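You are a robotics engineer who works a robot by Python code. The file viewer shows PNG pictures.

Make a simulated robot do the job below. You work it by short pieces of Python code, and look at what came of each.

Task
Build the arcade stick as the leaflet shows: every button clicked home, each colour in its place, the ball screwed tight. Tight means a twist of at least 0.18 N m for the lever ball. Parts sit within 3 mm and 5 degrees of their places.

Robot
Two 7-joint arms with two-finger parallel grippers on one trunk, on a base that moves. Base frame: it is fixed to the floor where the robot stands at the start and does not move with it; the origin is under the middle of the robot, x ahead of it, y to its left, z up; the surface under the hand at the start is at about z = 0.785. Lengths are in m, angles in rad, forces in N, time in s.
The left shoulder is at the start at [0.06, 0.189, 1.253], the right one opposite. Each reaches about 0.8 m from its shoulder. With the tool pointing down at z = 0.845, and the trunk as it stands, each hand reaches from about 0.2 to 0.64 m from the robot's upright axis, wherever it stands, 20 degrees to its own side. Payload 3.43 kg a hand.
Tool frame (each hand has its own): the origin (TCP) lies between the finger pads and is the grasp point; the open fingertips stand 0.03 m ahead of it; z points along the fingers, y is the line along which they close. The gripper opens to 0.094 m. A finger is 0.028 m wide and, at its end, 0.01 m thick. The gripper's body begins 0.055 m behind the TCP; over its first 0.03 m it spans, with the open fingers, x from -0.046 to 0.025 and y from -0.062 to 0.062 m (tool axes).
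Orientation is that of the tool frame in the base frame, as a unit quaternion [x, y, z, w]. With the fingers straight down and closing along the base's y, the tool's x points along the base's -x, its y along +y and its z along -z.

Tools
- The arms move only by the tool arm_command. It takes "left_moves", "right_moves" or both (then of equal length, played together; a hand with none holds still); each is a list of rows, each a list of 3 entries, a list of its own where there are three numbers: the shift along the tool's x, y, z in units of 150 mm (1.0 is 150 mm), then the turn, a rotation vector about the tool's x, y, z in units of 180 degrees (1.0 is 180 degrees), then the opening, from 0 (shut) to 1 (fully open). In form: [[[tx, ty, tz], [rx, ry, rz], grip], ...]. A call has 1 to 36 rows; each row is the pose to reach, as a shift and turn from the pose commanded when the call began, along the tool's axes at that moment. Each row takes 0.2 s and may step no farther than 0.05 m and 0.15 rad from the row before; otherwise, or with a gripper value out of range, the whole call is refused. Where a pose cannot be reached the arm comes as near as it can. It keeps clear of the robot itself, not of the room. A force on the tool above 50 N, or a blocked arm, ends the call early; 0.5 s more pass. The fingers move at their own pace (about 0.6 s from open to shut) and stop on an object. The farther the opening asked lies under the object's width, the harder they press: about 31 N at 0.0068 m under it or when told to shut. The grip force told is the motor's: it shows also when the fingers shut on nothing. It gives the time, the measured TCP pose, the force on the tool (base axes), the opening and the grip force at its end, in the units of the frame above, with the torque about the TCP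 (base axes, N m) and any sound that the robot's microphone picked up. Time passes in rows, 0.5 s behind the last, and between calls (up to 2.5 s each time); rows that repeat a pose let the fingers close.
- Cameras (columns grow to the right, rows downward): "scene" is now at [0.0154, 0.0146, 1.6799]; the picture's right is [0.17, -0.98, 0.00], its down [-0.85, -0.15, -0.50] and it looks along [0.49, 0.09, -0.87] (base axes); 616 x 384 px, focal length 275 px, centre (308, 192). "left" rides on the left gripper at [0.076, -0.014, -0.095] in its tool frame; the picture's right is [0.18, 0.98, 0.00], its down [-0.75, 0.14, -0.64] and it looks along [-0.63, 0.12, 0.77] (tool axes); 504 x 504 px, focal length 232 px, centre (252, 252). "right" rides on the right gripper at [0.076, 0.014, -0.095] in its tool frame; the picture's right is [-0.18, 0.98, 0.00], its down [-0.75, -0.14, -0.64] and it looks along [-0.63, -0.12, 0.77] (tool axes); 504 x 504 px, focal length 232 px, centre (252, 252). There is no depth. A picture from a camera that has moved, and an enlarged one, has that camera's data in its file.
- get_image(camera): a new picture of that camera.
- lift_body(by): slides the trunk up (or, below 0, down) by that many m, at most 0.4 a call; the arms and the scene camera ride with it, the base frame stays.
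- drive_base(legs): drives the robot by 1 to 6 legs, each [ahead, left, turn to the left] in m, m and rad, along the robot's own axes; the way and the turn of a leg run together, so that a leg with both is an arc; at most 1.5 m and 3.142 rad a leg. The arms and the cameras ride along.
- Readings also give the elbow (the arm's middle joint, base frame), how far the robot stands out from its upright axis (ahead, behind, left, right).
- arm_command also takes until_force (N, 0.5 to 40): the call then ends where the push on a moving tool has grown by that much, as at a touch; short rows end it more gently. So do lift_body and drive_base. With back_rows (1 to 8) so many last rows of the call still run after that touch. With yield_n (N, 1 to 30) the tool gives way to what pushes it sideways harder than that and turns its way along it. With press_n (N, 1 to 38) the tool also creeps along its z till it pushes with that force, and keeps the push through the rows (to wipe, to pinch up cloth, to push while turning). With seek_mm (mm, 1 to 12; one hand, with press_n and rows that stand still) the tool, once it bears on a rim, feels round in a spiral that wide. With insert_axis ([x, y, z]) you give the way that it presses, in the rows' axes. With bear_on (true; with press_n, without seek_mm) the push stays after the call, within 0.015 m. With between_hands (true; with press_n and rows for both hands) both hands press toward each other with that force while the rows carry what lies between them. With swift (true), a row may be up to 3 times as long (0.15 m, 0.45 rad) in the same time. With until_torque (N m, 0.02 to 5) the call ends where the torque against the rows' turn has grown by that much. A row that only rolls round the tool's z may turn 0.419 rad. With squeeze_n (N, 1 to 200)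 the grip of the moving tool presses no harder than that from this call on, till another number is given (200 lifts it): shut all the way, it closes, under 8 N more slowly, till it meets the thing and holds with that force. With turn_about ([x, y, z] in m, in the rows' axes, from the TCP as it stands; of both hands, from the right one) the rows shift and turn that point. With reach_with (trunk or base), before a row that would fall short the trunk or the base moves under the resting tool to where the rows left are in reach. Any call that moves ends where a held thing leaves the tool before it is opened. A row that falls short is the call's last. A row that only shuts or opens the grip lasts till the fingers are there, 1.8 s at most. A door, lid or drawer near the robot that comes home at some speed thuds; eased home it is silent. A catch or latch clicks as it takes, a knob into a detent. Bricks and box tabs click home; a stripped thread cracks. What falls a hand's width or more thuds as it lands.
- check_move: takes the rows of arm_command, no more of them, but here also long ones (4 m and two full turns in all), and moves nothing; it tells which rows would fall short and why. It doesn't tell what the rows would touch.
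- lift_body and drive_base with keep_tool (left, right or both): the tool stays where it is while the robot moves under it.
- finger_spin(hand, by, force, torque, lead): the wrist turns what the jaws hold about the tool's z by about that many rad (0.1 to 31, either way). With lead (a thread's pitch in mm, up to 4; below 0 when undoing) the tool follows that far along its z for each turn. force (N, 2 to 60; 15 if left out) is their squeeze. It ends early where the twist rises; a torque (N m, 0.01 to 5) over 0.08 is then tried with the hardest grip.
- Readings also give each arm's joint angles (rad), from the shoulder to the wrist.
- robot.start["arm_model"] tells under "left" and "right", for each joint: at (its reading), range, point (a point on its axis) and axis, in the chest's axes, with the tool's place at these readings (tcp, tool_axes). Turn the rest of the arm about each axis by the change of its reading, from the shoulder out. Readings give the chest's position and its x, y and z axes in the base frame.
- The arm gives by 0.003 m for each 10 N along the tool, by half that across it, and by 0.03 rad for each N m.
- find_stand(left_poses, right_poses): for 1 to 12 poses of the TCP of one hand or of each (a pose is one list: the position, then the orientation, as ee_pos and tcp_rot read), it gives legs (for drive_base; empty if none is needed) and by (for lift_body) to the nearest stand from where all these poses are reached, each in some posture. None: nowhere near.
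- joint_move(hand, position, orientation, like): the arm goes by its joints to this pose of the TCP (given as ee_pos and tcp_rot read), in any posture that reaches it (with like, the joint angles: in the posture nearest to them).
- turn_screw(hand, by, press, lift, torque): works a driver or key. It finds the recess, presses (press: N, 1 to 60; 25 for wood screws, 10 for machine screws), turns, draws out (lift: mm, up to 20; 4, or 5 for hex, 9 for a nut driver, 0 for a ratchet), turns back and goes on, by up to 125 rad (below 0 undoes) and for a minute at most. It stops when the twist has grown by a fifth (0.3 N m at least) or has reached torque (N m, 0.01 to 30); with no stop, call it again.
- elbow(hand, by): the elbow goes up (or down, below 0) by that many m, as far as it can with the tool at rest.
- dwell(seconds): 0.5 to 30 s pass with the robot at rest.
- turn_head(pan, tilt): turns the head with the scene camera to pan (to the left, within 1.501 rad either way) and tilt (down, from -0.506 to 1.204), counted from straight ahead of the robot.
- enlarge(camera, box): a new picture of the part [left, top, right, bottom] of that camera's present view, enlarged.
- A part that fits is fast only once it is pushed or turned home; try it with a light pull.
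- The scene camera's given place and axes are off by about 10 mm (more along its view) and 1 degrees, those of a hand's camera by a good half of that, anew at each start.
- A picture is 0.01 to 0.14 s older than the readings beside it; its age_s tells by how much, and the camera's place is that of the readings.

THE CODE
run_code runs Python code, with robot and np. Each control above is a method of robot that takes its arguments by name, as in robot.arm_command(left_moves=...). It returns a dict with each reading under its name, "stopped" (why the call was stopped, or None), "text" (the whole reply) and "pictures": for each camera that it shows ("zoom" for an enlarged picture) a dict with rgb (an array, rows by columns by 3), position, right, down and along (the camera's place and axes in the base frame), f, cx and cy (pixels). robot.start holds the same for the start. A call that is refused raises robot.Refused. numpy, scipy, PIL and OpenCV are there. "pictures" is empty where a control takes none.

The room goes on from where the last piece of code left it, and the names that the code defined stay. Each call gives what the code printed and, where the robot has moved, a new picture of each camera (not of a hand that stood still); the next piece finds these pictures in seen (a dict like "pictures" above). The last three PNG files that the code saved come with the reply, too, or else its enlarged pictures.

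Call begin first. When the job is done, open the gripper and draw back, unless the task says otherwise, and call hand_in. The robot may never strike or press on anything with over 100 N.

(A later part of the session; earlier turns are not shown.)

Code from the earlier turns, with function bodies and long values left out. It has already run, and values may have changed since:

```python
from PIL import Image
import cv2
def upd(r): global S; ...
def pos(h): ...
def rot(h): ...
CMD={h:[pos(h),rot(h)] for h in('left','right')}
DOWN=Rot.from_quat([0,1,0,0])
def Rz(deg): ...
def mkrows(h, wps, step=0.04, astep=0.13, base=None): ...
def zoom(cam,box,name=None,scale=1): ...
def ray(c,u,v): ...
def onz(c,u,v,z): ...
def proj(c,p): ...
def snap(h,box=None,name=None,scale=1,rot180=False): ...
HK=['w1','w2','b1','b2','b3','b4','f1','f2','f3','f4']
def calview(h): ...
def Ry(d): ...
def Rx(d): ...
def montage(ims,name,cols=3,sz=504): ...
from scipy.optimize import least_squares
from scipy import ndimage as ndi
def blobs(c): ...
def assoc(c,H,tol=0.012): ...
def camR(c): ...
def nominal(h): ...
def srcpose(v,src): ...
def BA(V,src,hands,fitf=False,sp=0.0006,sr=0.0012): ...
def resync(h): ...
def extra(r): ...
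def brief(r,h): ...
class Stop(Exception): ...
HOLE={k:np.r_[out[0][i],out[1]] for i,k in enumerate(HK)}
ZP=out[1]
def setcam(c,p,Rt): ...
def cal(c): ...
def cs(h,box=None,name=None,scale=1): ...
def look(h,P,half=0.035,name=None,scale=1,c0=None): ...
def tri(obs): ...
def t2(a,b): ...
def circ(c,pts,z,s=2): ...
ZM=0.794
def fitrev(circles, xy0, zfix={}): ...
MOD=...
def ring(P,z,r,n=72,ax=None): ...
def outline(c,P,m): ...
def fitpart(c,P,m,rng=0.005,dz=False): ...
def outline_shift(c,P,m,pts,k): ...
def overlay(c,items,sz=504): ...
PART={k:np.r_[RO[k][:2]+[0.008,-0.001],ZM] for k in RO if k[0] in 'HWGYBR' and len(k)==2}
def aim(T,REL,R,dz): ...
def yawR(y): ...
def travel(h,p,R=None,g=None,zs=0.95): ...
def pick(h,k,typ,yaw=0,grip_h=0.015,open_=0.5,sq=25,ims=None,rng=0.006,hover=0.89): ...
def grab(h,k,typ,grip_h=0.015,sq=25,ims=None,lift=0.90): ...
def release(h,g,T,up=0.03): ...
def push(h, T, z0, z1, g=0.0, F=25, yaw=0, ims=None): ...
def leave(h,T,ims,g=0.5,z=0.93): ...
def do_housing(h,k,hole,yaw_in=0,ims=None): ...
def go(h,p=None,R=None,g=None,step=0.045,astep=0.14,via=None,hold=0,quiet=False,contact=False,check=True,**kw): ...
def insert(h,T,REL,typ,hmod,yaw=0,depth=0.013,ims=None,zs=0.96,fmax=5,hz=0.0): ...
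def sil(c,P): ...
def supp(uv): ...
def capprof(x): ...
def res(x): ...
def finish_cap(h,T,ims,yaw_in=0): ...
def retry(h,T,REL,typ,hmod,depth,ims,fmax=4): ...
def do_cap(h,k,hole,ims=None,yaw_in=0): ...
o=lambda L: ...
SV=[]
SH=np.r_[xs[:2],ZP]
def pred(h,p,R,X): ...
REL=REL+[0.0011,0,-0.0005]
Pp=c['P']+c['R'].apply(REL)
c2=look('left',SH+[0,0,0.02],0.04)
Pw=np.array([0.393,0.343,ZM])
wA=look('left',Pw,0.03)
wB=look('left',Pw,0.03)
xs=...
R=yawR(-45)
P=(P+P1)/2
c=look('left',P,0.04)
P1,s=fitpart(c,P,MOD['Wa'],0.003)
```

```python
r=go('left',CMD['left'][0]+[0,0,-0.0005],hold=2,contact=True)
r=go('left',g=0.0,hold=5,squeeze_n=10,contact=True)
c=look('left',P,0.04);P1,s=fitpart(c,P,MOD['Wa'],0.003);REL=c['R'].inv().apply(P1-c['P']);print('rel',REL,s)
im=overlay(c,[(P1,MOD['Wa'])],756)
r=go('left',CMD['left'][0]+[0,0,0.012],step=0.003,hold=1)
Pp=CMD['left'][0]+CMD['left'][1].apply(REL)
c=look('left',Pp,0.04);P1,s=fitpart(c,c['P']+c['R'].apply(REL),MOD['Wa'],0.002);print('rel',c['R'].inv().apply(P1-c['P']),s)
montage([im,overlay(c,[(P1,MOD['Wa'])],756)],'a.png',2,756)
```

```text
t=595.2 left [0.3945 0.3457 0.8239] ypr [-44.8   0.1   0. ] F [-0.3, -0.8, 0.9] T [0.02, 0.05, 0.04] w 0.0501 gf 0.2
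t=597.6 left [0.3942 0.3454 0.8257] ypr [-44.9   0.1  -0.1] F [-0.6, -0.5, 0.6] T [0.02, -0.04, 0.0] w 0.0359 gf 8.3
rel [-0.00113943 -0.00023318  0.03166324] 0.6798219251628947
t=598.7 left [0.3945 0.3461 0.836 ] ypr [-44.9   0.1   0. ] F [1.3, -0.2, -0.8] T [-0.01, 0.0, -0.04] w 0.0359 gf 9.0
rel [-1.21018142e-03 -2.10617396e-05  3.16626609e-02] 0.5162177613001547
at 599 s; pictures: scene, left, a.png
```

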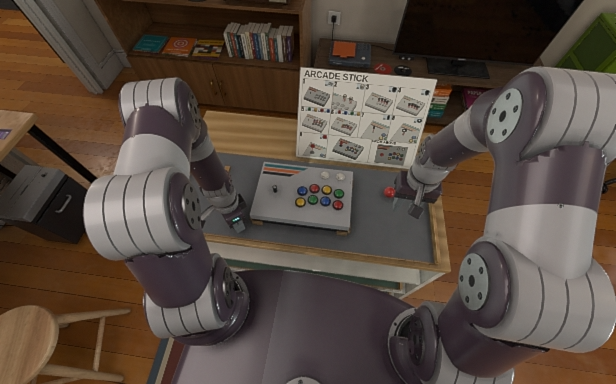

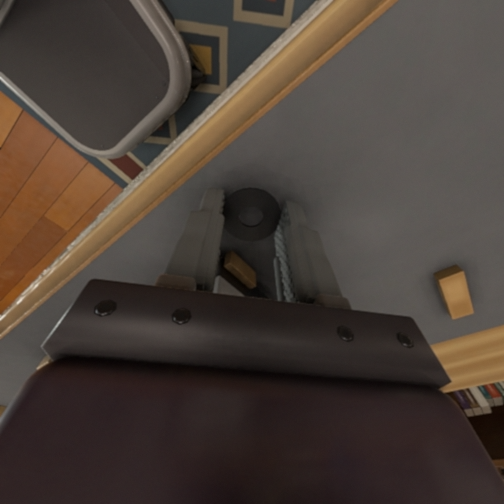

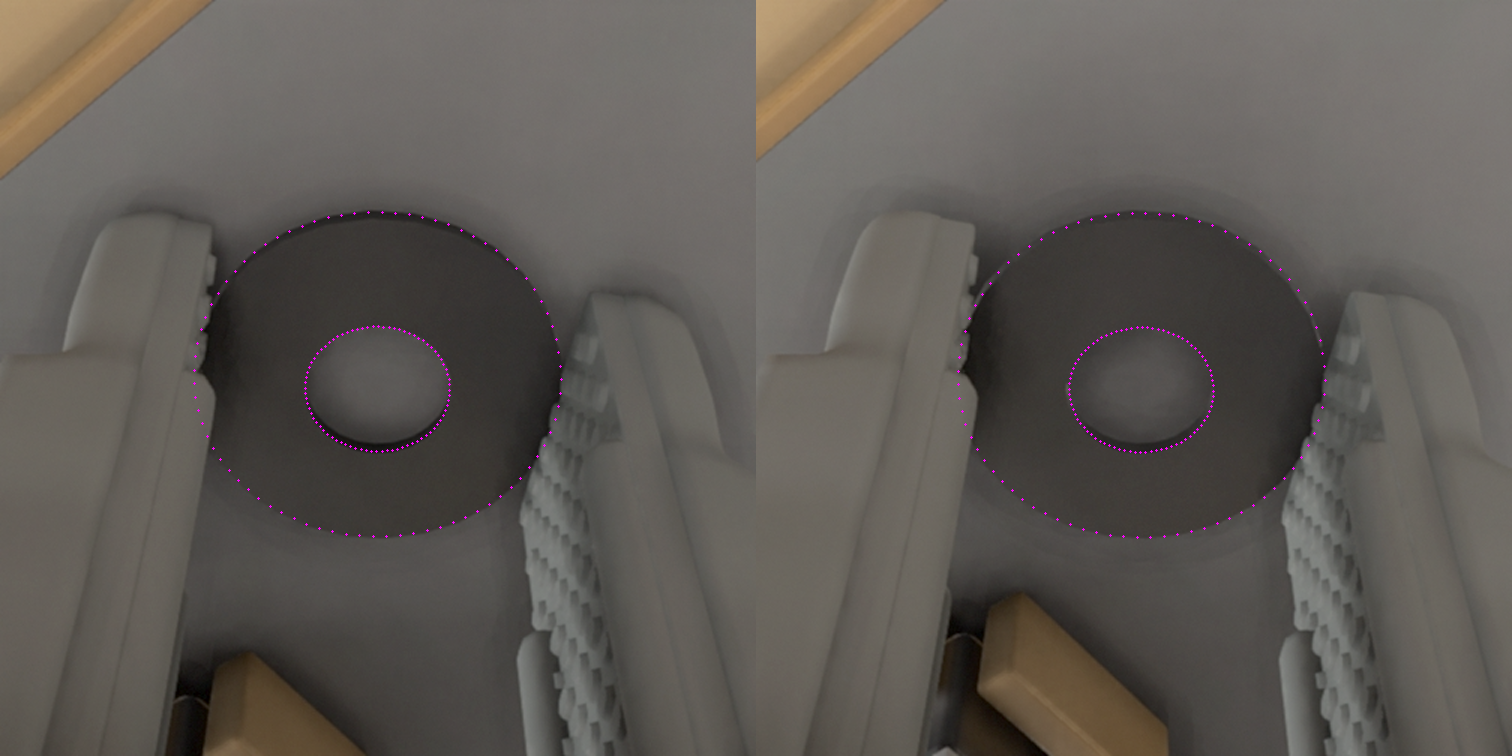

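```python
REL=np.array([-0.0006,-0.0002,0.031]);SH=SH+[0.0004,-0.0002,0]
p=CMD['left'][0]
go('left',[p[0],p[1],0.94],step=0.015,quiet=True)
R=yawR(0)
go('left',np.r_[aim(SH,REL,R,0)[:2],0.94],R,step=0.015,astep=0.07,hold=2)
go('left',aim(SH,REL,R,0.045),R,step=0.008,hold=2)
c=look('left',SH+[0,0,0.035],0.03);P1,s=fitpart(c,c['P']+c['R'].apply(REL),MOD['Wa'],0.002);print('rel',c['R'].inv().apply(P1-c['P']),s,P1-SH)
Image.fromarray(overlay(c,[(P1,MOD['Wa']),(SH,MOD['SL'])],1008)).save('a.png')
```

```text
t=603.7 left [0.5096 0.2485 0.9409] ypr [-0.2  0.  -0.1] F [-1.3, 0.5, -0.3] T [-0.04, 0.0, 0.02] w 0.0359 gf 9.3
t=605.0 left [0.5109 0.2482 0.9233] ypr [-0.2  0.  -0.1] F [0.1, 0.2, 0.6] T [-0.02, -0.01, 0.01] w 0.0359 gf 9.3
rel [-0.00080048 -0.00029902  0.03100043] 0.9160351491988831 [ 0.00076905 -0.00070265  0.0466567 ]
at 605 s; pictures: scene, left, a.png
```

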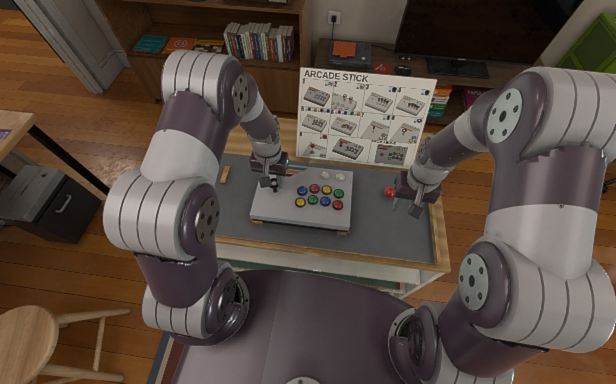

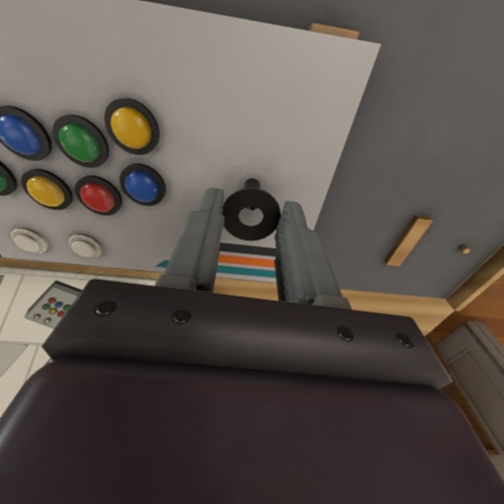

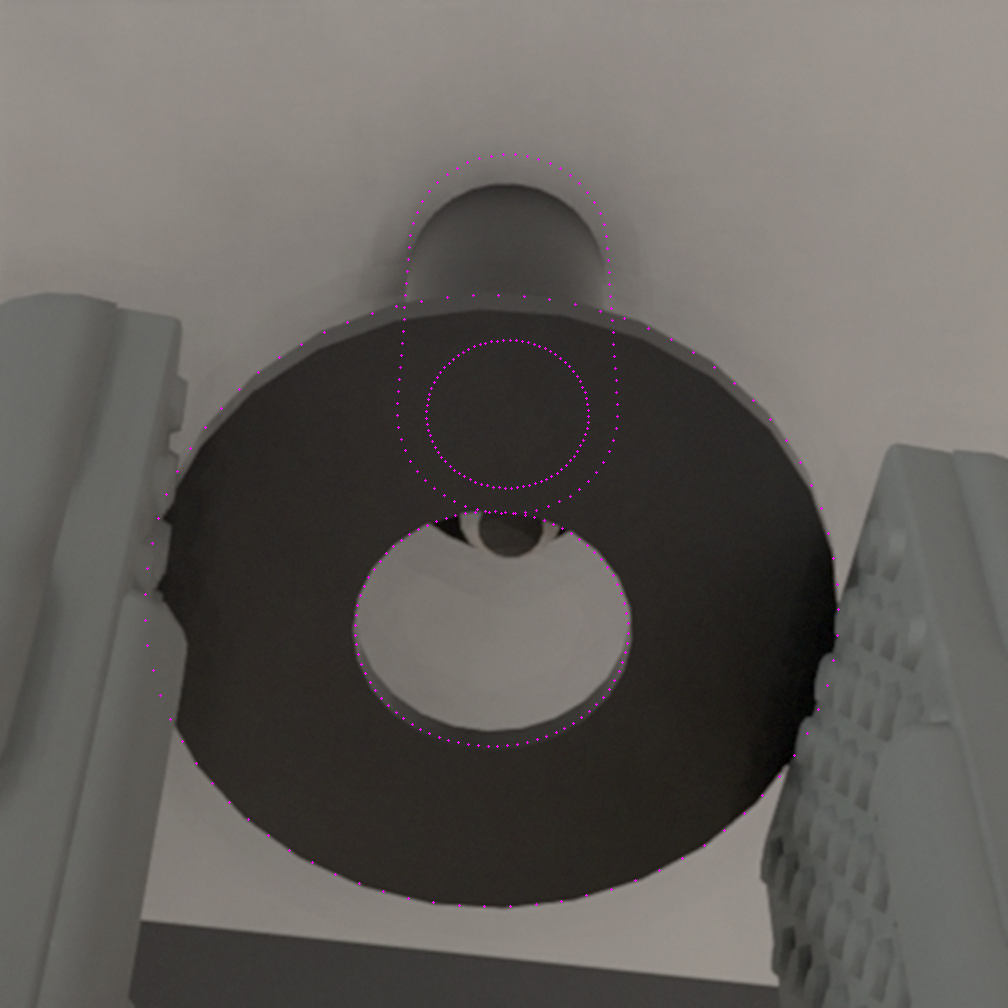

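```python
MOD['Ho']=dict(parts=[[(0,0.0169),(0.004,0.0169)]],top=[])
MOD['Wo']=dict(parts=[[(0,0.0139),(0.003,0.0139)]],top=[])
def register(c,keys=None,show=None,extra_=[]):
    # shift of the panel relative to where this camera's pose puts it
    g=cv2.GaussianBlur(c['rgb'].astype(np.float32).mean(2),(0,0),1.0);H_,W_=g.shape
    items=[(HOLE[k],MOD['Ho']) for k in (keys or HK[2:])]
    x=np.zeros(4);cen=SH.copy()
    def place(P,x): return cen+Rz(np.degrees(x[3])).apply(P-cen)+x[:3]
    for it,rng in enumerate((0.003,0.0015,0.001)):
        A=[];b=[];allp=[]
        for P,m in items:
            Pq=place(P,x);pts,nrm=outline(c,Pq,m)
            sc=c['f']/((Pq-c['position'])@c['along']);s=np.linspace(-1,1,41)*max(rng*sc,2.5)
            w=np.array([onz(c,u,v,Pq[2]+0.002) for u,v in pts])
            for p,n,wp in zip(pts,nrm,w):
                q=p+s[:,None]*n-0.5
                if q.min()<1 or q.max()>W_-2: continue
                v=ndi.map_coordinates(g,[q[:,1],q[:,0]],order=1);dv=np.gradient(v)
                i=dv.argmax()
                if i<2 or i>38 or v[-1]-v[max(i-10,0)]<25: continue
                den=dv[i-1]-2*dv[i]+dv[i+1];off=s[i]+(0.5*(dv[i-1]-dv[i+1])/den if den<0 else 0)*(s[1]-s[0])
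                J=[(proj(c,wp+d*1e-4)-proj(c,wp))@n/1e-4 for d in list(np.eye(3))+[np.cross([0,0,1],wp-cen)]]
                A.append(np.r_[J,sc]/sc);b.append(off/sc);allp.append(p+off*n)
        A=np.array(A);b=np.array(b);wt=np.ones(len(b))
        for _ in range(8):
            pr=np.diag([0.02,0.02,0.02,0.05,0.2])
            dx=np.linalg.lstsq(np.r_[A*wt[:,None],pr],np.r_[b*wt,-pr@np.r_[x,0]],rcond=None)[0];rr=b-A@dx;wt=1/np.sqrt(1+(rr/0.0002)**2)
        x+=dx[:4]
    return x,len(b),np.median(np.abs(rr)),dx[4]
cf=cs('left',[0,60,300,360])
x,n,m,dr=register(cf);print(np.round(x,4),n,m,dr)
Image.fromarray(overlay(cf,[(HOLE[k]+x[:3],MOD['Ho']) for k in HK[2:]]+[(SH+x[:3],MOD['SL'])],1008)).save('a.png')
for cc in SV+[c2]:
    pass
Image.fromarray(overlay(c,[(P1,MOD['Wa']),(SH+x[:3],MOD['SL'])],700)).save('b.png')
```

```text
[0.0013 0.0009 0.0002 0.0003] 444 5.783458156159294e-05 -0.00013627130250577256
at 605 s; pictures: a.png, b.png
```

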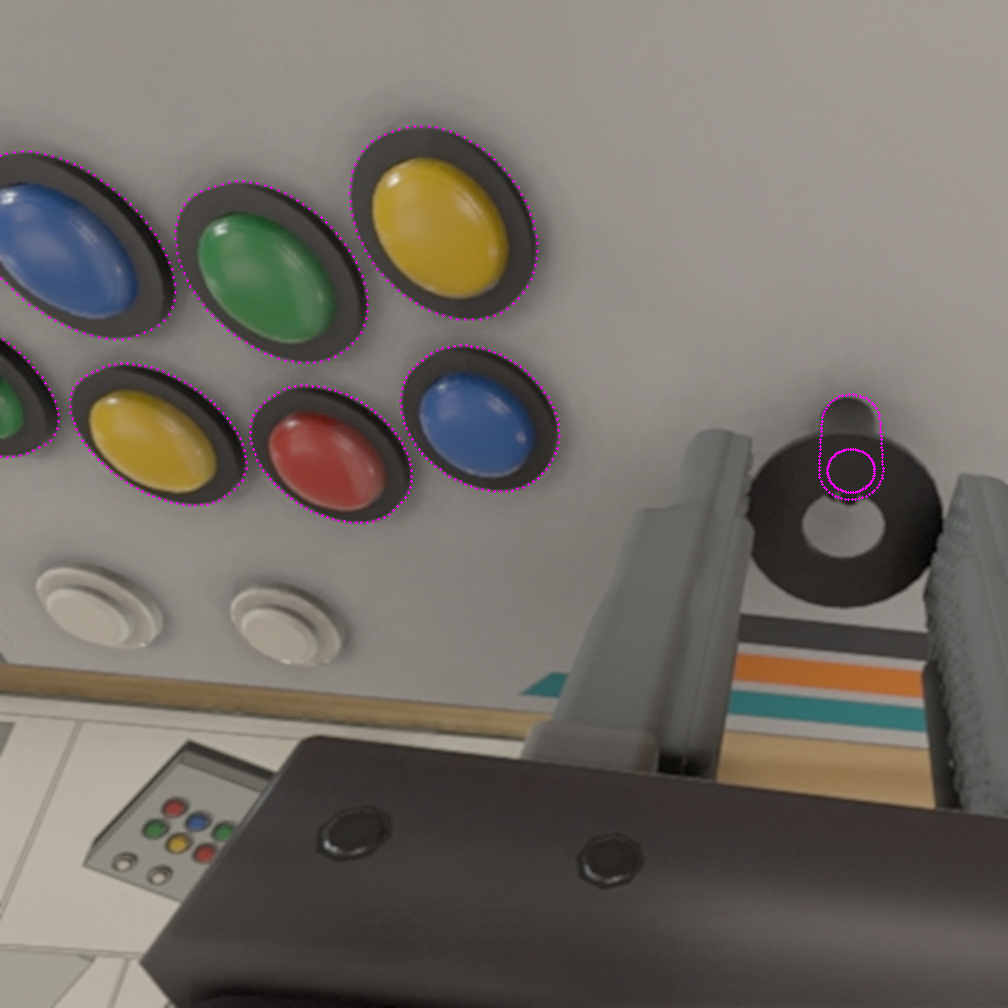

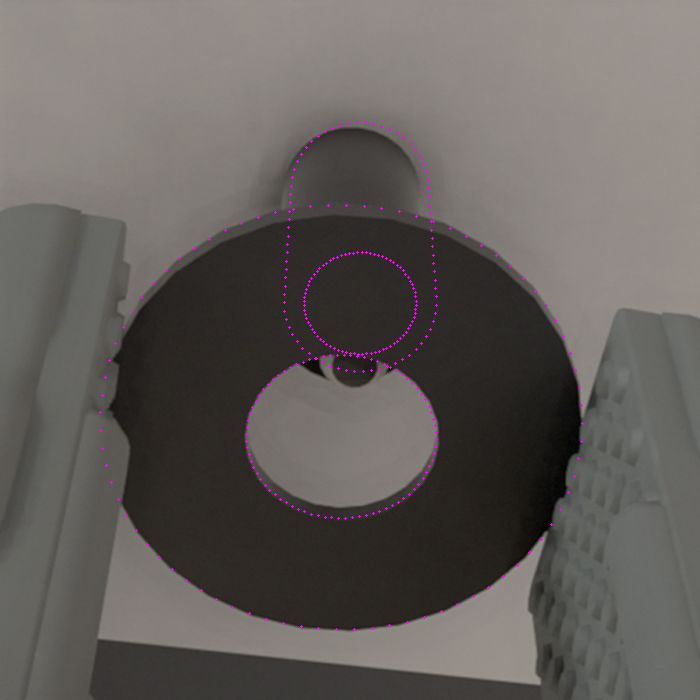

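```python
REL=c['R'].inv().apply(P1-c['P'])
go('left',CMD['left'][0]+[0.001,0.0008,-0.0175],step=0.004,hold=2,contact=True)
cf=cs('left',[0,60,300,360]);x,n,m,dr=register(cf);print(np.round(x,4),n,m)
c=look('left',SH+[0,0,0.025],0.025);P1,s=fitpart(c,c['P']+c['R'].apply(REL),MOD['Wa'],0.002);print(P1-SH-x[:3])
Image.fromarray(overlay(c,[(P1,MOD['Wa']),(SH+x[:3],MOD['SL']),(SH+x[:3],MOD['Sh'])],1008)).save('a.png')
```

```text
t=606.5 left [0.511  0.2498 0.9043] ypr [-0.2  0.  -0.1] F [-1.1, -0.1, -0.6] T [0.02, -0.01, -0.01] w 0.0359 gf 8.9
[ 0.0005  0.001  -0.0006 -0.0004] 391 5.5929053438205046e-05
[ 0.00063187 -0.00071533  0.0283709 ]
at 607 s; pictures: scene, left, a.png
```

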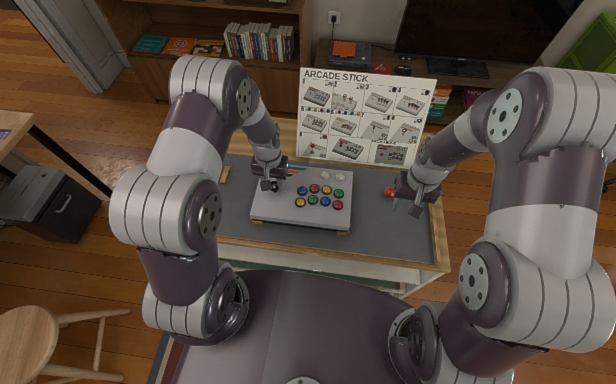

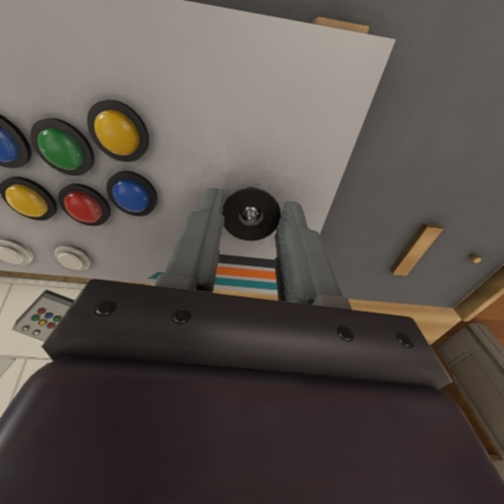

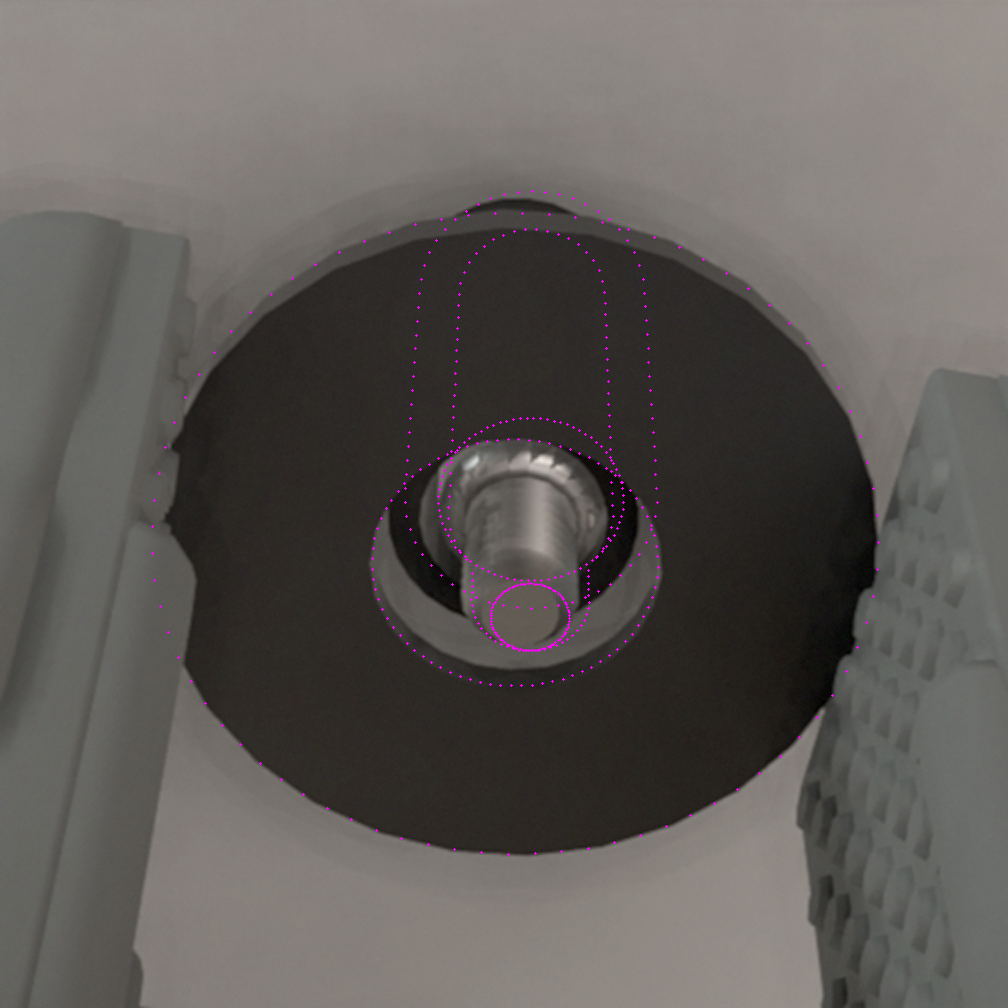

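```python
r=go('left',CMD['left'][0]+[0,-0.0001,-0.008],step=0.0008,until_force=2.5,contact=True)
c=look('left',SH+[0,0,0.02],0.025);im=overlay(c,[],756);print(c['P']+c['R'].apply(REL)-SH)
if not r['stopped']:
    r=go('left',CMD['left'][0]+[0,0,-0.024],step=0.0012,until_force=3,contact=True)
c=look('left',SH+[0,0,0.01],0.025);print(c['P']+c['R'].apply(REL)-SH)
montage([im,overlay(c,[],756)],'a.png',2,756)
```

```text
t=608.9 left [0.5112 0.249  0.8981] ypr [-0.2  0.  -0.1] F [-0.1, 0.3, 0.7] T [0.01, 0.02, -0.01] w 0.0359 gf 9.3
[0.00110171 0.00025822 0.02123883]
t=613.3 left [0.5107 0.2494 0.8773] ypr [-0.2  0.  -0.1] F [0.0, 0.5, 1.5] T [0.05, 0.04, -0.02] w 0.0359 gf 9.0
  >> stopped in row 19 (left hand): the force on the tool changed by as much as was asked; the commanded pose now lies on the row's line, as far along as the tool got
[0.0004365  0.0004005  0.00065085]
at 613 s; pictures: scene, left, a.png
```

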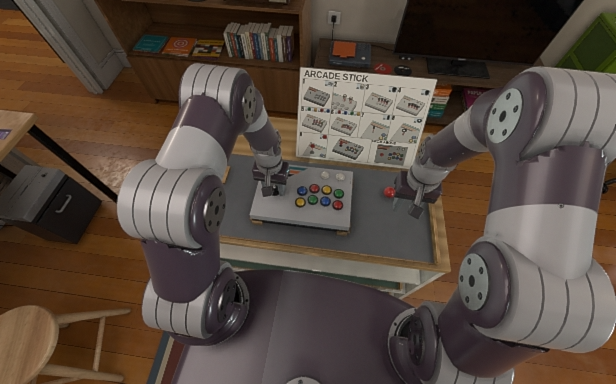

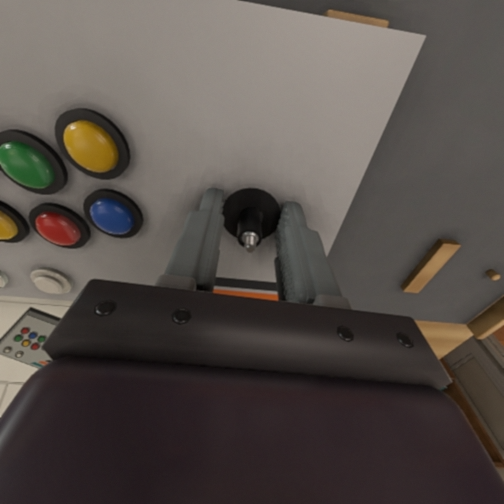

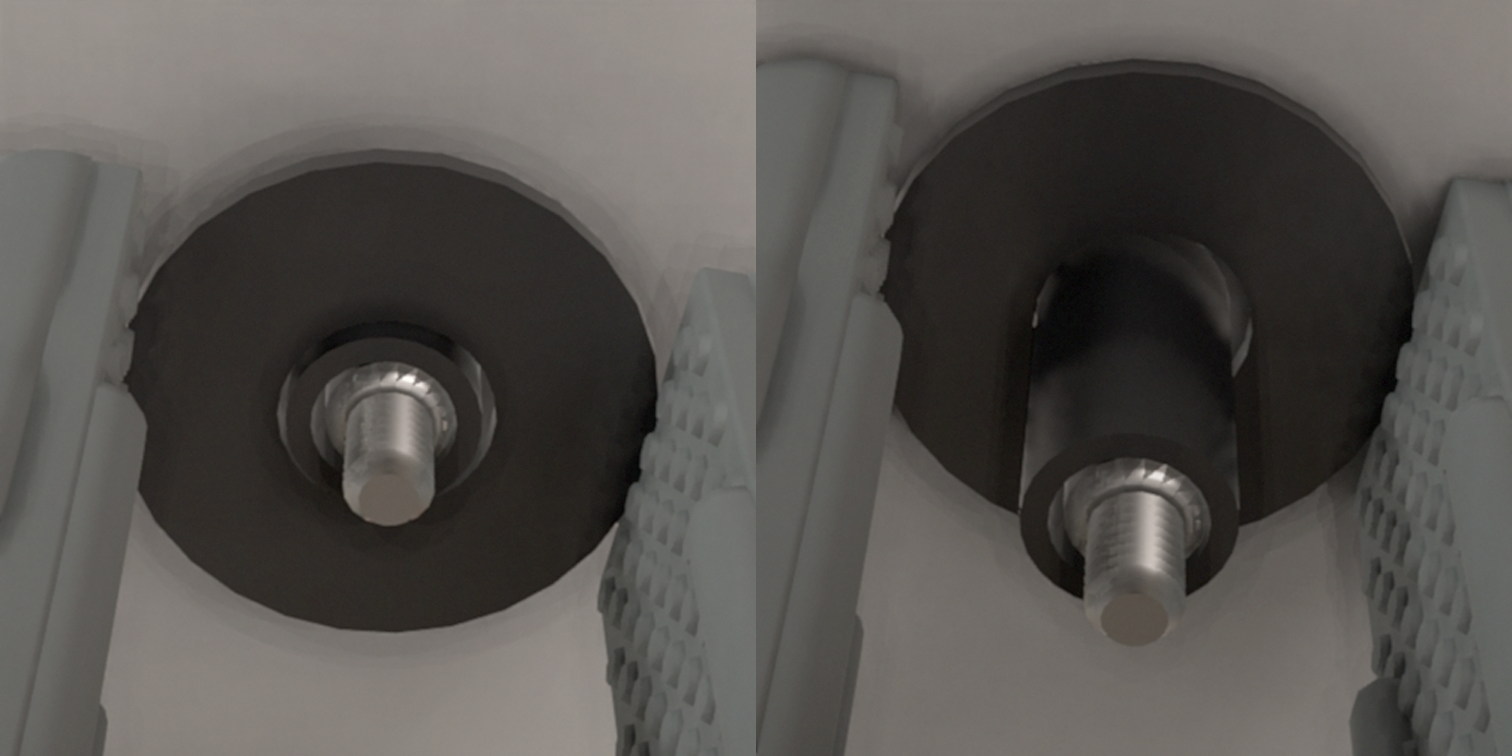

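```python
go('left',CMD['left'][0]+[0,0,0.0007],g=0.55,hold=2,contact=True)
go('left',CMD['left'][0]+[0,0,0.06],step=0.015,hold=1)
cf=cs('left',[0,60,300,360]);x,n,m,dr=register(cf);print(np.round(x,4),n,m)
c=look('left',SH+[0,0,0.015],0.03)
Ps_,s=fitpart(c,SH+x[:3],dict(parts=[[(0.0255,0.003),(0.034,0.003),(0.0355,0.002)]],top=[(0.0355,0.002)]),0.0015);print('shaft',Ps_-SH-x[:3],s)
ims=[overlay(c,[(Ps_,MOD['Sh'])],756)]
travel('left',[0.50,0.45,0.98],DOWN)
Pb=np.array([0.592,-0.117,ZM+0.017])
resync('right');go('right',[0.52,-0.117,0.90],DOWN,g=0.8,hold=2)
BV=[look('right',Pb,0.028)]
go('right',[0.64,-0.117,0.90],DOWN,hold=2);BV.append(look('right',Pb,0.028))
go('right',[0.592,-0.185,0.885],yawR(90),hold=2,via=[(np.array([0.592,-0.185,0.91]),yawR(90))]);BV.append(look('right',Pb,0.028))
montage(ims+[overlay(c,[],756) for c in BV],'a.png',2,756)
```

```text
t=614.2 left [0.5103 0.2476 0.877 ] ypr [-0.2  0.  -0.1] F [-0.2, -0.8, 0.5] T [-0.03, -0.01, -0.01] w 0.0517 gf 0.0
t=615.5 left [0.5112 0.2488 0.9374] ypr [-0.2  0.  -0.1] F [-0.4, 0.6, 0.5] T [0.01, -0.01, 0.01] w 0.0517 gf 0.1
[0.0004 0.0001 0.     0.0007] 485 6.562933221495766e-05
shaft [ 2.21177243e-17 -6.00000000e-04 -3.29732986e-17] 0.7545109554261964
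t=618.6 right [ 0.5195 -0.1174  0.901 ] ypr [ 0.  0. -0.] F [-0.1, 0.2, -0.1] T [-0.03, -0.02, -0.01] w 0.0749 gf 0.1
t=619.7 right [ 0.6401 -0.1192  0.9016] ypr [-0.1  0.  -0. ] F [-0.3, 0.4, -0.5] T [0.01, 0.02, -0.02] w 0.0749 gf 0.0
t=623.6 right [ 0.5915 -0.1839  0.8857] ypr [90.   0.2  0.3] F [0.4, -0.3, -0.2] T [0.01, -0.01, -0.02] w 0.0749 gf 0.1
at 624 s; pictures: scene, right, left, a.png
```

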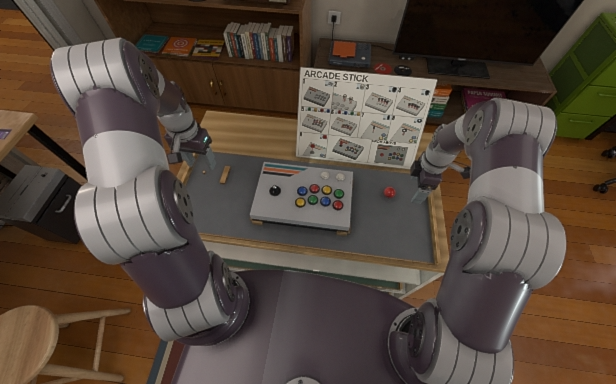

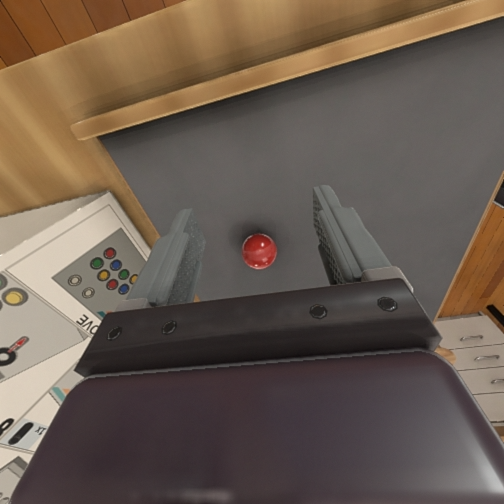

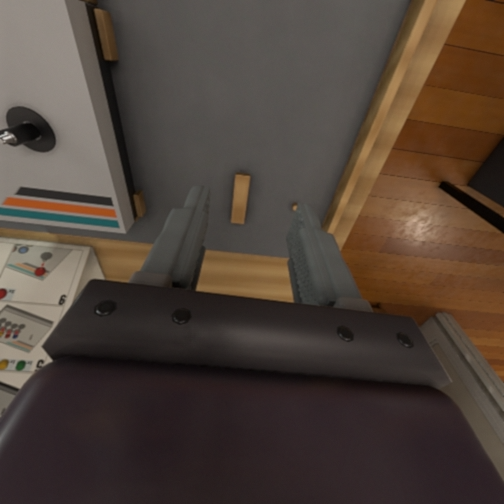

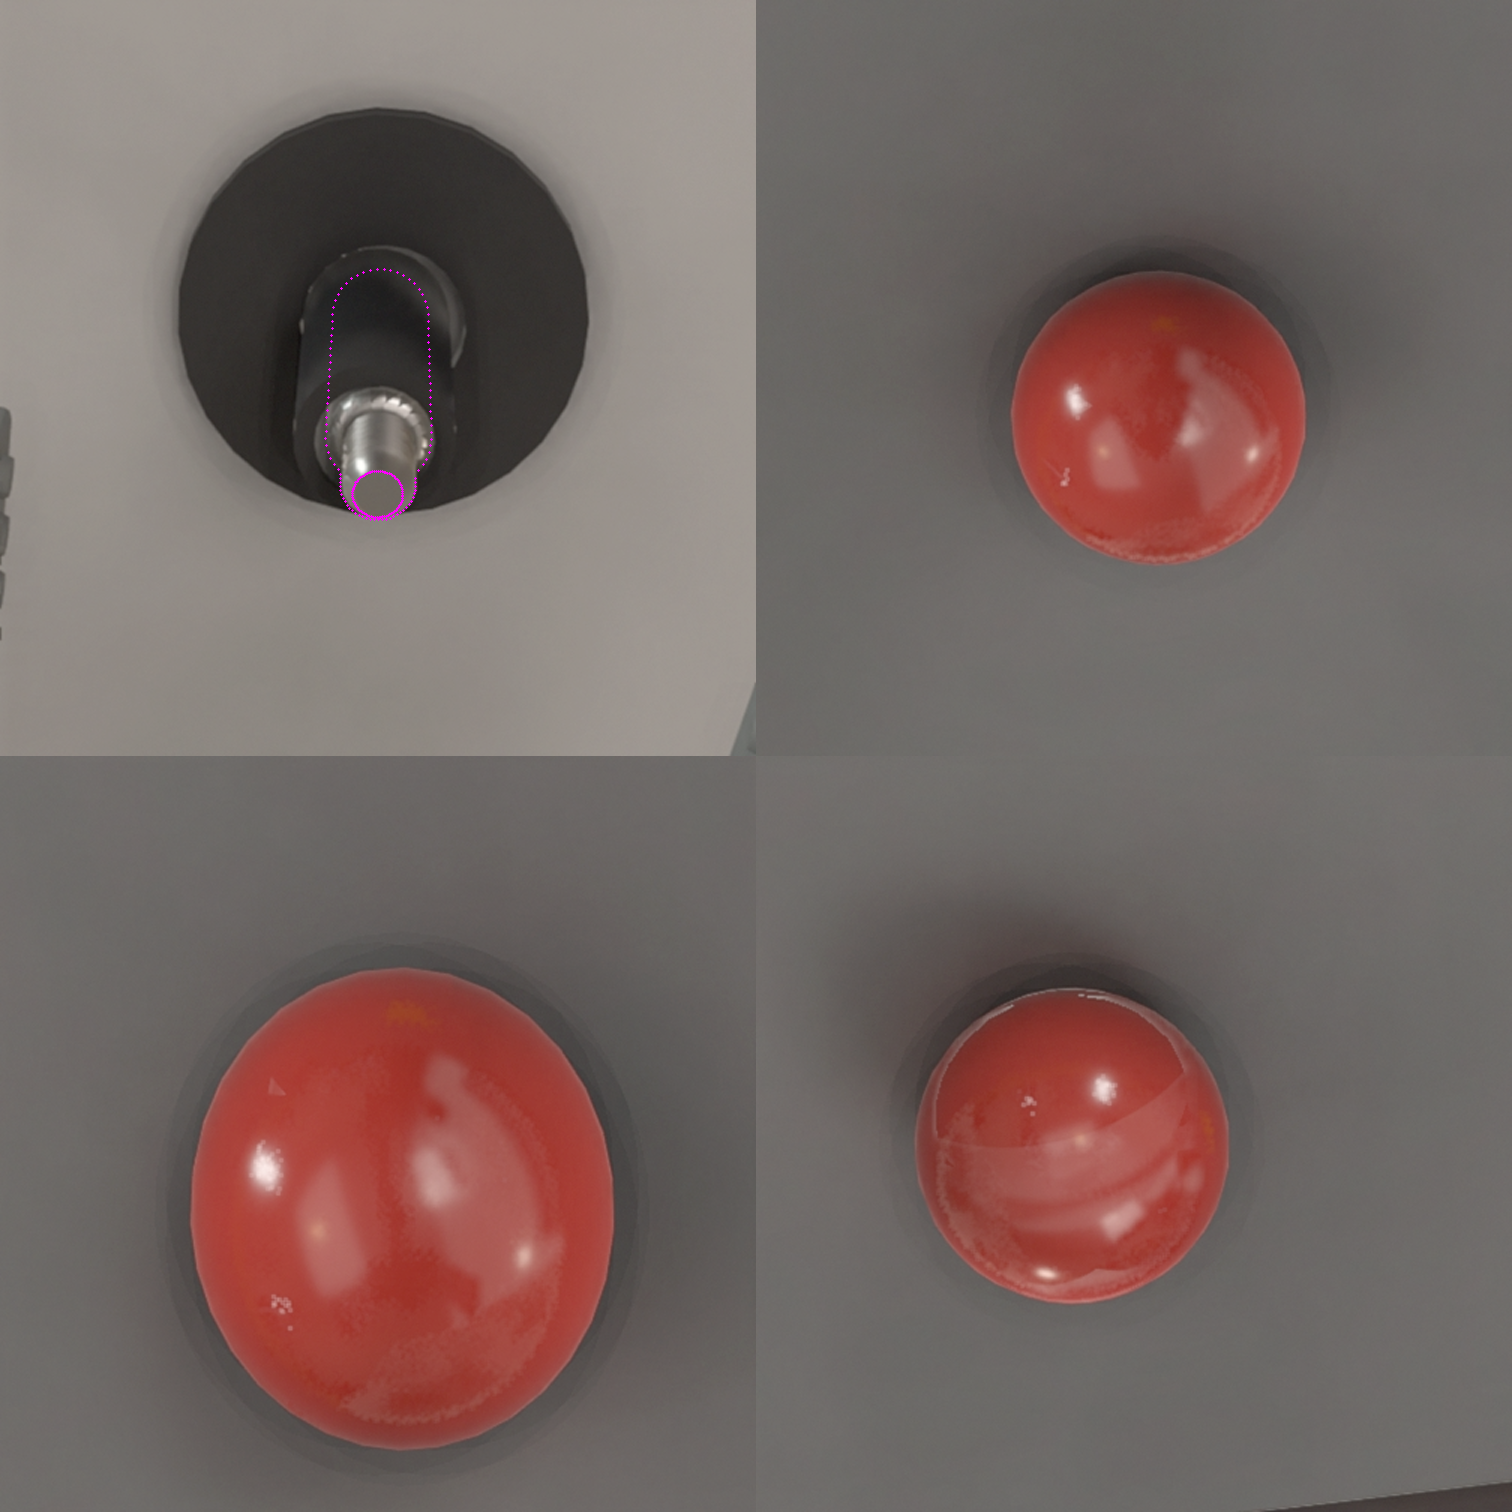

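```python
SH=SH+[0,-0.0006,0]
def balledge(c,P):
    rgb=c['rgb'].astype(np.float32);red=cv2.GaussianBlur(rgb[:,:,0]-0.5*(rgb[:,:,1]+rgb[:,:,2]),(0,0),1)
    m=(red>20).astype(np.uint8);m=cv2.morphologyEx(m,cv2.MORPH_CLOSE,np.ones((5,5)))
    cs_,_=cv2.findContours(m,cv2.RETR_EXTERNAL,cv2.CHAIN_APPROX_NONE);uv=proj(c,P)
    k=max(cs_,key=lambda k:cv2.pointPolygonTest(k,(float(uv[0]),float(uv[1])),True))
    return k[::4,0,:]+0.5
def fitball(views,P,r=None,z=None):
    E=[(c,np.array([ray(c,u,v)[1] for u,v in balledge(c,P)])) for c in views]
    def res(x):
        o=[np.linalg.norm(np.cross(x[:3]-c['position'],d),axis=1)-x[3] for c,d in E]
        if r is not None:o.append([(x[3]-r)*30])
        if z is not None:o.append([(x[2]-z)*30])
        return np.concatenate(o)*1000
    s=least_squares(res,np.r_[P,r or 0.0175],x_scale=0.001,loss='soft_l1',f_scale=0.15);return s.x,np.median(np.abs(s.fun))
xb,e=fitball(BV,Pb);print(np.round(xb,4),e,xb[2]-ZM)
for c in BV: print(np.round(fitball([c],Pb,r=0.0175)[0],4))
```

```text
[ 0.5985 -0.1166  0.8105  0.0174] 0.3742070519603402 0.016527572926678835
[ 0.6    -0.116   0.8089  0.0175]
[ 0.5983 -0.117   0.8095  0.0175]
[ 0.5991 -0.1154  0.809   0.0175]
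at 624 s; pictures: none, as the robot has not moved
```

```python
Pb=np.array([0.5988,-0.1164,0.8100])
go('right',[Pb[0],Pb[1],0.89],DOWN,g=0.55,hold=2,via=[(np.array([0.592,-0.185,0.91]),yawR(90)),(np.array([0.592,-0.15,0.91]),DOWN)])
go('right',[Pb[0],Pb[1],0.85],DOWN,hold=2,step=0.02)
r=go('right',[Pb[0],Pb[1],0.8315],DOWN,hold=2,step=0.005,until_force=5)
def ballrel(h,guess=[0,0,0.021],r=0.0174,z=None):
    c0=cs(h);Pq=c0['P']+c0['R'].apply(guess);c=look(h,Pq,0.028,c0=c0)
    x,e=fitball([c],Pq,r=r,z=z);return c['R'].inv().apply(x[:3]-c['P']),x,e,c
for i in range(3):
    rel,x,e,c=ballrel('right');rel2,x2,e2,_=ballrel('right',r=None,z=Pb[2]);print(np.round(rel,4),np.round(x,4),round(e,2),'|',np.round(rel2,4),np.round(x2,4))
    m=(rel+rel2)/2
    if np.linalg.norm(m[:2])<0.0005: break
    go('right',CMD['right'][0]+np.r_[c['R'].apply(m)[:2],0]*0.9,hold=2,contact=True)
Image.fromarray(overlay(c,[],756)).save('a.png')
```

```text
t=627.2 right [ 0.5983 -0.1156  0.8888] ypr [ 0.1 -0.  -0.1] F [-0.3, 0.4, -0.2] T [0.01, -0.01, -0.01] w 0.0516 gf 0.0
t=628.2 right [ 0.5986 -0.1144  0.8505] ypr [ 0.1 -0.  -0.1] F [-0.6, 0.5, -0.3] T [-0.01, -0.01, 0.01] w 0.0516 gf 0.1
t=629.7 right [ 0.5996 -0.1172  0.8311] ypr [ 0.1 -0.  -0.1] F [-0.1, 0.2, 1.0] T [0.03, -0.03, 0.0] w 0.0516 gf 0.0
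[ 0.001  -0.0004  0.023 ] [ 0.5991 -0.1171  0.8088  0.0174] 0.06 | [ 0.0018 -0.0002  0.0218] [ 0.5984 -0.117   0.81    0.0172]
t=630.4 right [ 0.5969 -0.1165  0.8296] ypr [ 0.1 -0.  -0.1] F [-0.2, -0.1, -0.1] T [0.02, 0.02, -0.02] w 0.0516 gf 0.1
[-0.0006 -0.0005  0.0223] [ 0.5979 -0.1169  0.808   0.0174] 0.07 | [ 0.0007 -0.0003  0.0204] [ 0.5966 -0.1167  0.81    0.0171]
at 630 s; pictures: scene, right, a.png
```

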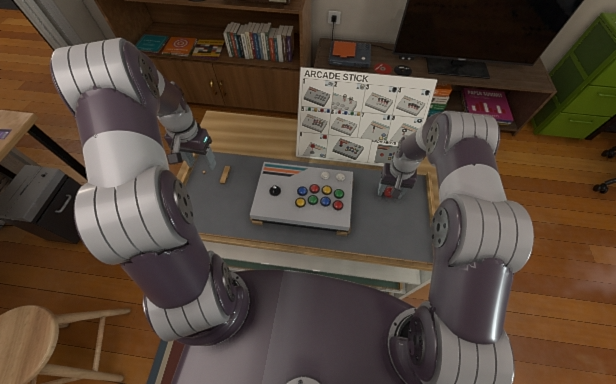

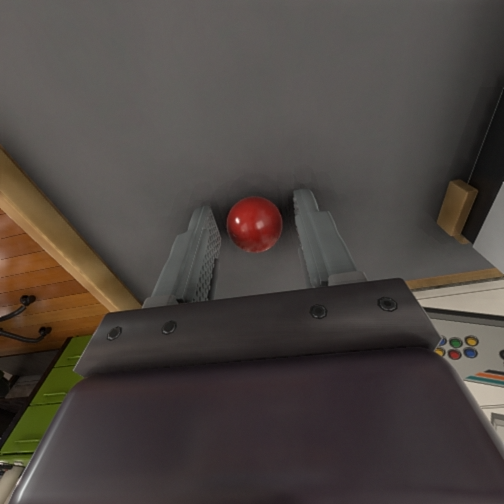

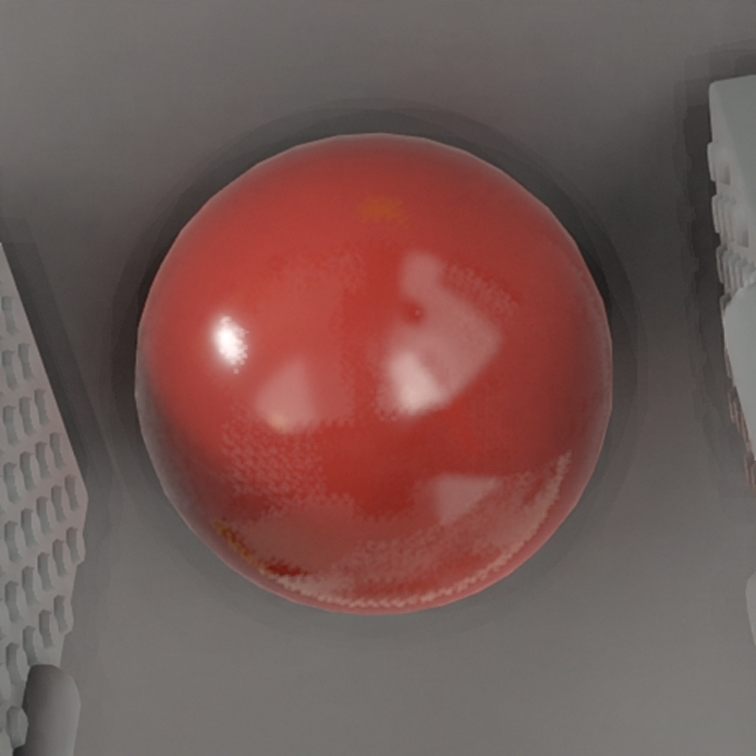

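```python
r=go('right',g=0.0,hold=4,squeeze_n=28,contact=True)
p=CMD['right'][0];go('right',[p[0],p[1],0.90],step=0.015,hold=1)
rel,x,e,c=ballrel('right',r=0.0173);print(np.round(rel,4),e)
ims=[overlay(c,[],756)]
RELB=np.array([0.0001,-0.0003,0.0213])
resync('left');go('left',[0.57,0.44,0.96],yawR(-35),g=0.0,hold=3)
zt=ZP+0.0355+0.016
go('right',[SH[0],SH[1],zt+0.0213+0.012],DOWN,via=[[p[0]-0.03,p[1],0.96],[SH[0],SH[1],0.96]],hold=2)
cf=cs('right',[0,60,300,360]);x,n,m,dr=register(cf);print('reg',np.round(x,4),n,m)
Bc=cf['P']+cf['R'].apply(RELB);print('ball-shaft',np.round(Bc-SH-x[:3],4))
c2=look('left',SH+[0,0,0.04],0.045)
montage(ims+[overlay(c2,[(SH,MOD['Sh'])],756)],'a.png',2,756)
```

```text
t=631.8 right [ 0.5967 -0.1166  0.83  ] ypr [ 0.   0.  -0.2] F [0.1, -0.2, 0.5] T [-0.01, -0.02, 0.01] w 0.033 gf 30.8
t=633.3 right [ 0.5977 -0.1166  0.9006] ypr [ 0.   0.1 -0.2] F [0.4, -0.4, -1.1] T [-0.01, 0.02, -0.02] w 0.033 gf 30.7
[-0.0008 -0.0006  0.0233] 0.3676514890767948
t=635.5 left [0.571  0.4401 0.9591] ypr [-35.2   0.   -0. ] F [-0.2, 0.4, -0.5] T [-0.02, 0.03, -0.01] w 0.0222 gf 0.1
t=639.2 right [0.5097 0.2494 0.9301] ypr [ 0.  -0.1  0.1] F [-0.8, -0.6, -0.3] T [0.0, -0.01, -0.01] w 0.0328 gf 29.4
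reg [0.0004 0.0008 0.0011 0.0005] 593 7.744161925060355e-05
ball-shaft [-0.001   0.0011  0.0626]
at 639 s; pictures: scene, right, left, a.png
```

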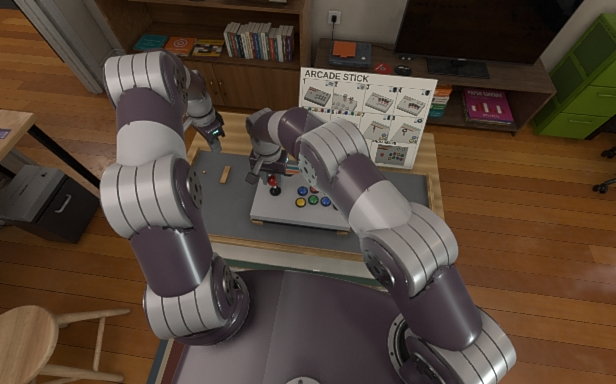

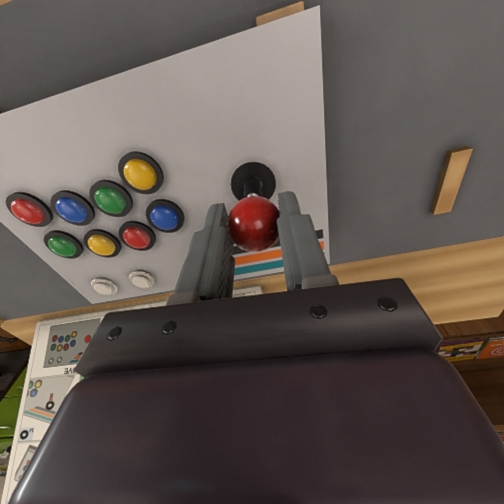

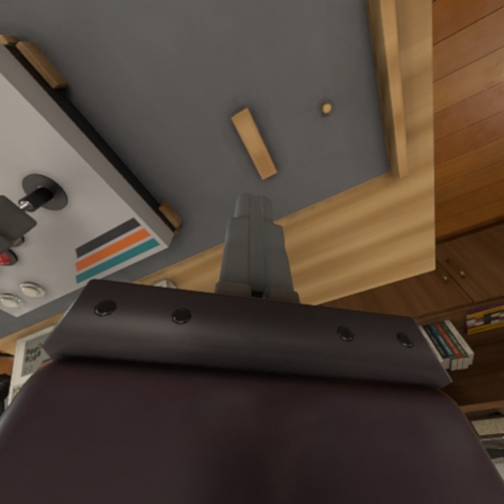

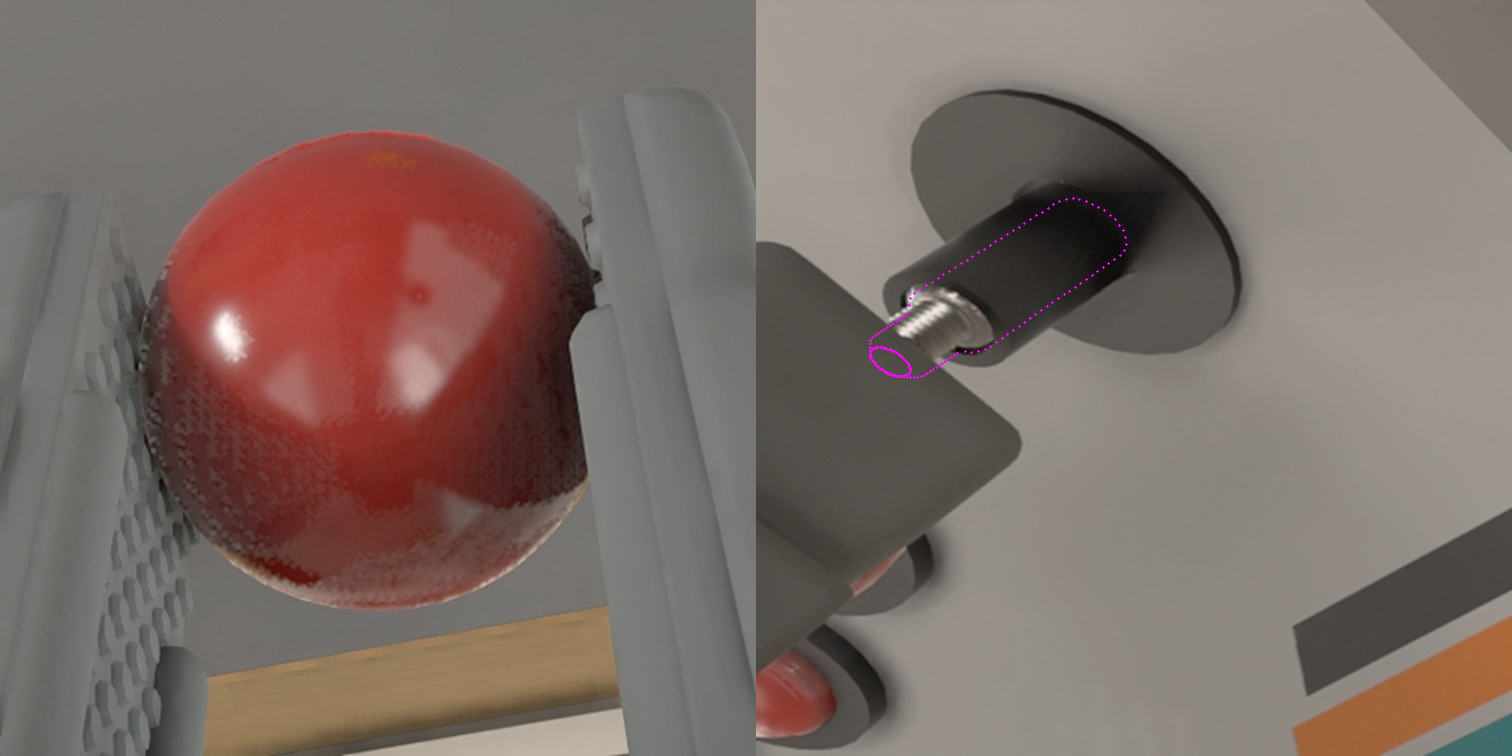

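```python
r=go('right',CMD['right'][0]+[0.001,-0.001,-0.004],yawR(90),hold=2,contact=True)
print([l for l in r['text'].split('\n') if 'allow' in l])
cf=cs('right',[0,0,504,504]);x,n,m,dr=register(cf);print('reg',np.round(x,4),n,m)
Bc=cf['P']+cf['R'].apply(RELB);print('ball-shaft (readings)',np.round(Bc-SH,4),'(registered)',np.round(Bc-SH-x[:3],4))
c2=look('left',SH+[0,0,0.04],0.045)
c=look('right',SH+[0,0,0.035],0.035)
Ps_,s=fitpart(c,SH,MOD['Wa'],0.002);print(Ps_-SH)
def sphmod(r=0.0174): return dict(parts=[[(r*np.sin(a),r*np.cos(a)) for a in np.linspace(-1.15,1.55,16)]],top=[])
montage([overlay(c,[(SH,MOD['Sh']),(Bc,sphmod())],756),overlay(c2,[(SH,MOD['Sh']),(Bc,sphmod())],756)],'a.png',2,756)
```

```text
t=642.1 right [0.5132 0.2478 0.9253] ypr [89.8  0.2  0. ] F [-0.6, -0.4, 0.3] T [0.02, 0.04, 0.01] w 0.0328 gf 29.7
["right joints allow a turn about the tool's z of: [3.665, -2.094]"]
reg [ 0.0008  0.0005 -0.0004 -0.0015] 161 7.887394992263169e-05
ball-shaft (readings) [ 0.0028 -0.0012  0.0588] (registered) [ 0.002  -0.0016  0.0593]
[0.0009 0.0009 0.    ]
at 642 s; pictures: scene, right, a.png
```

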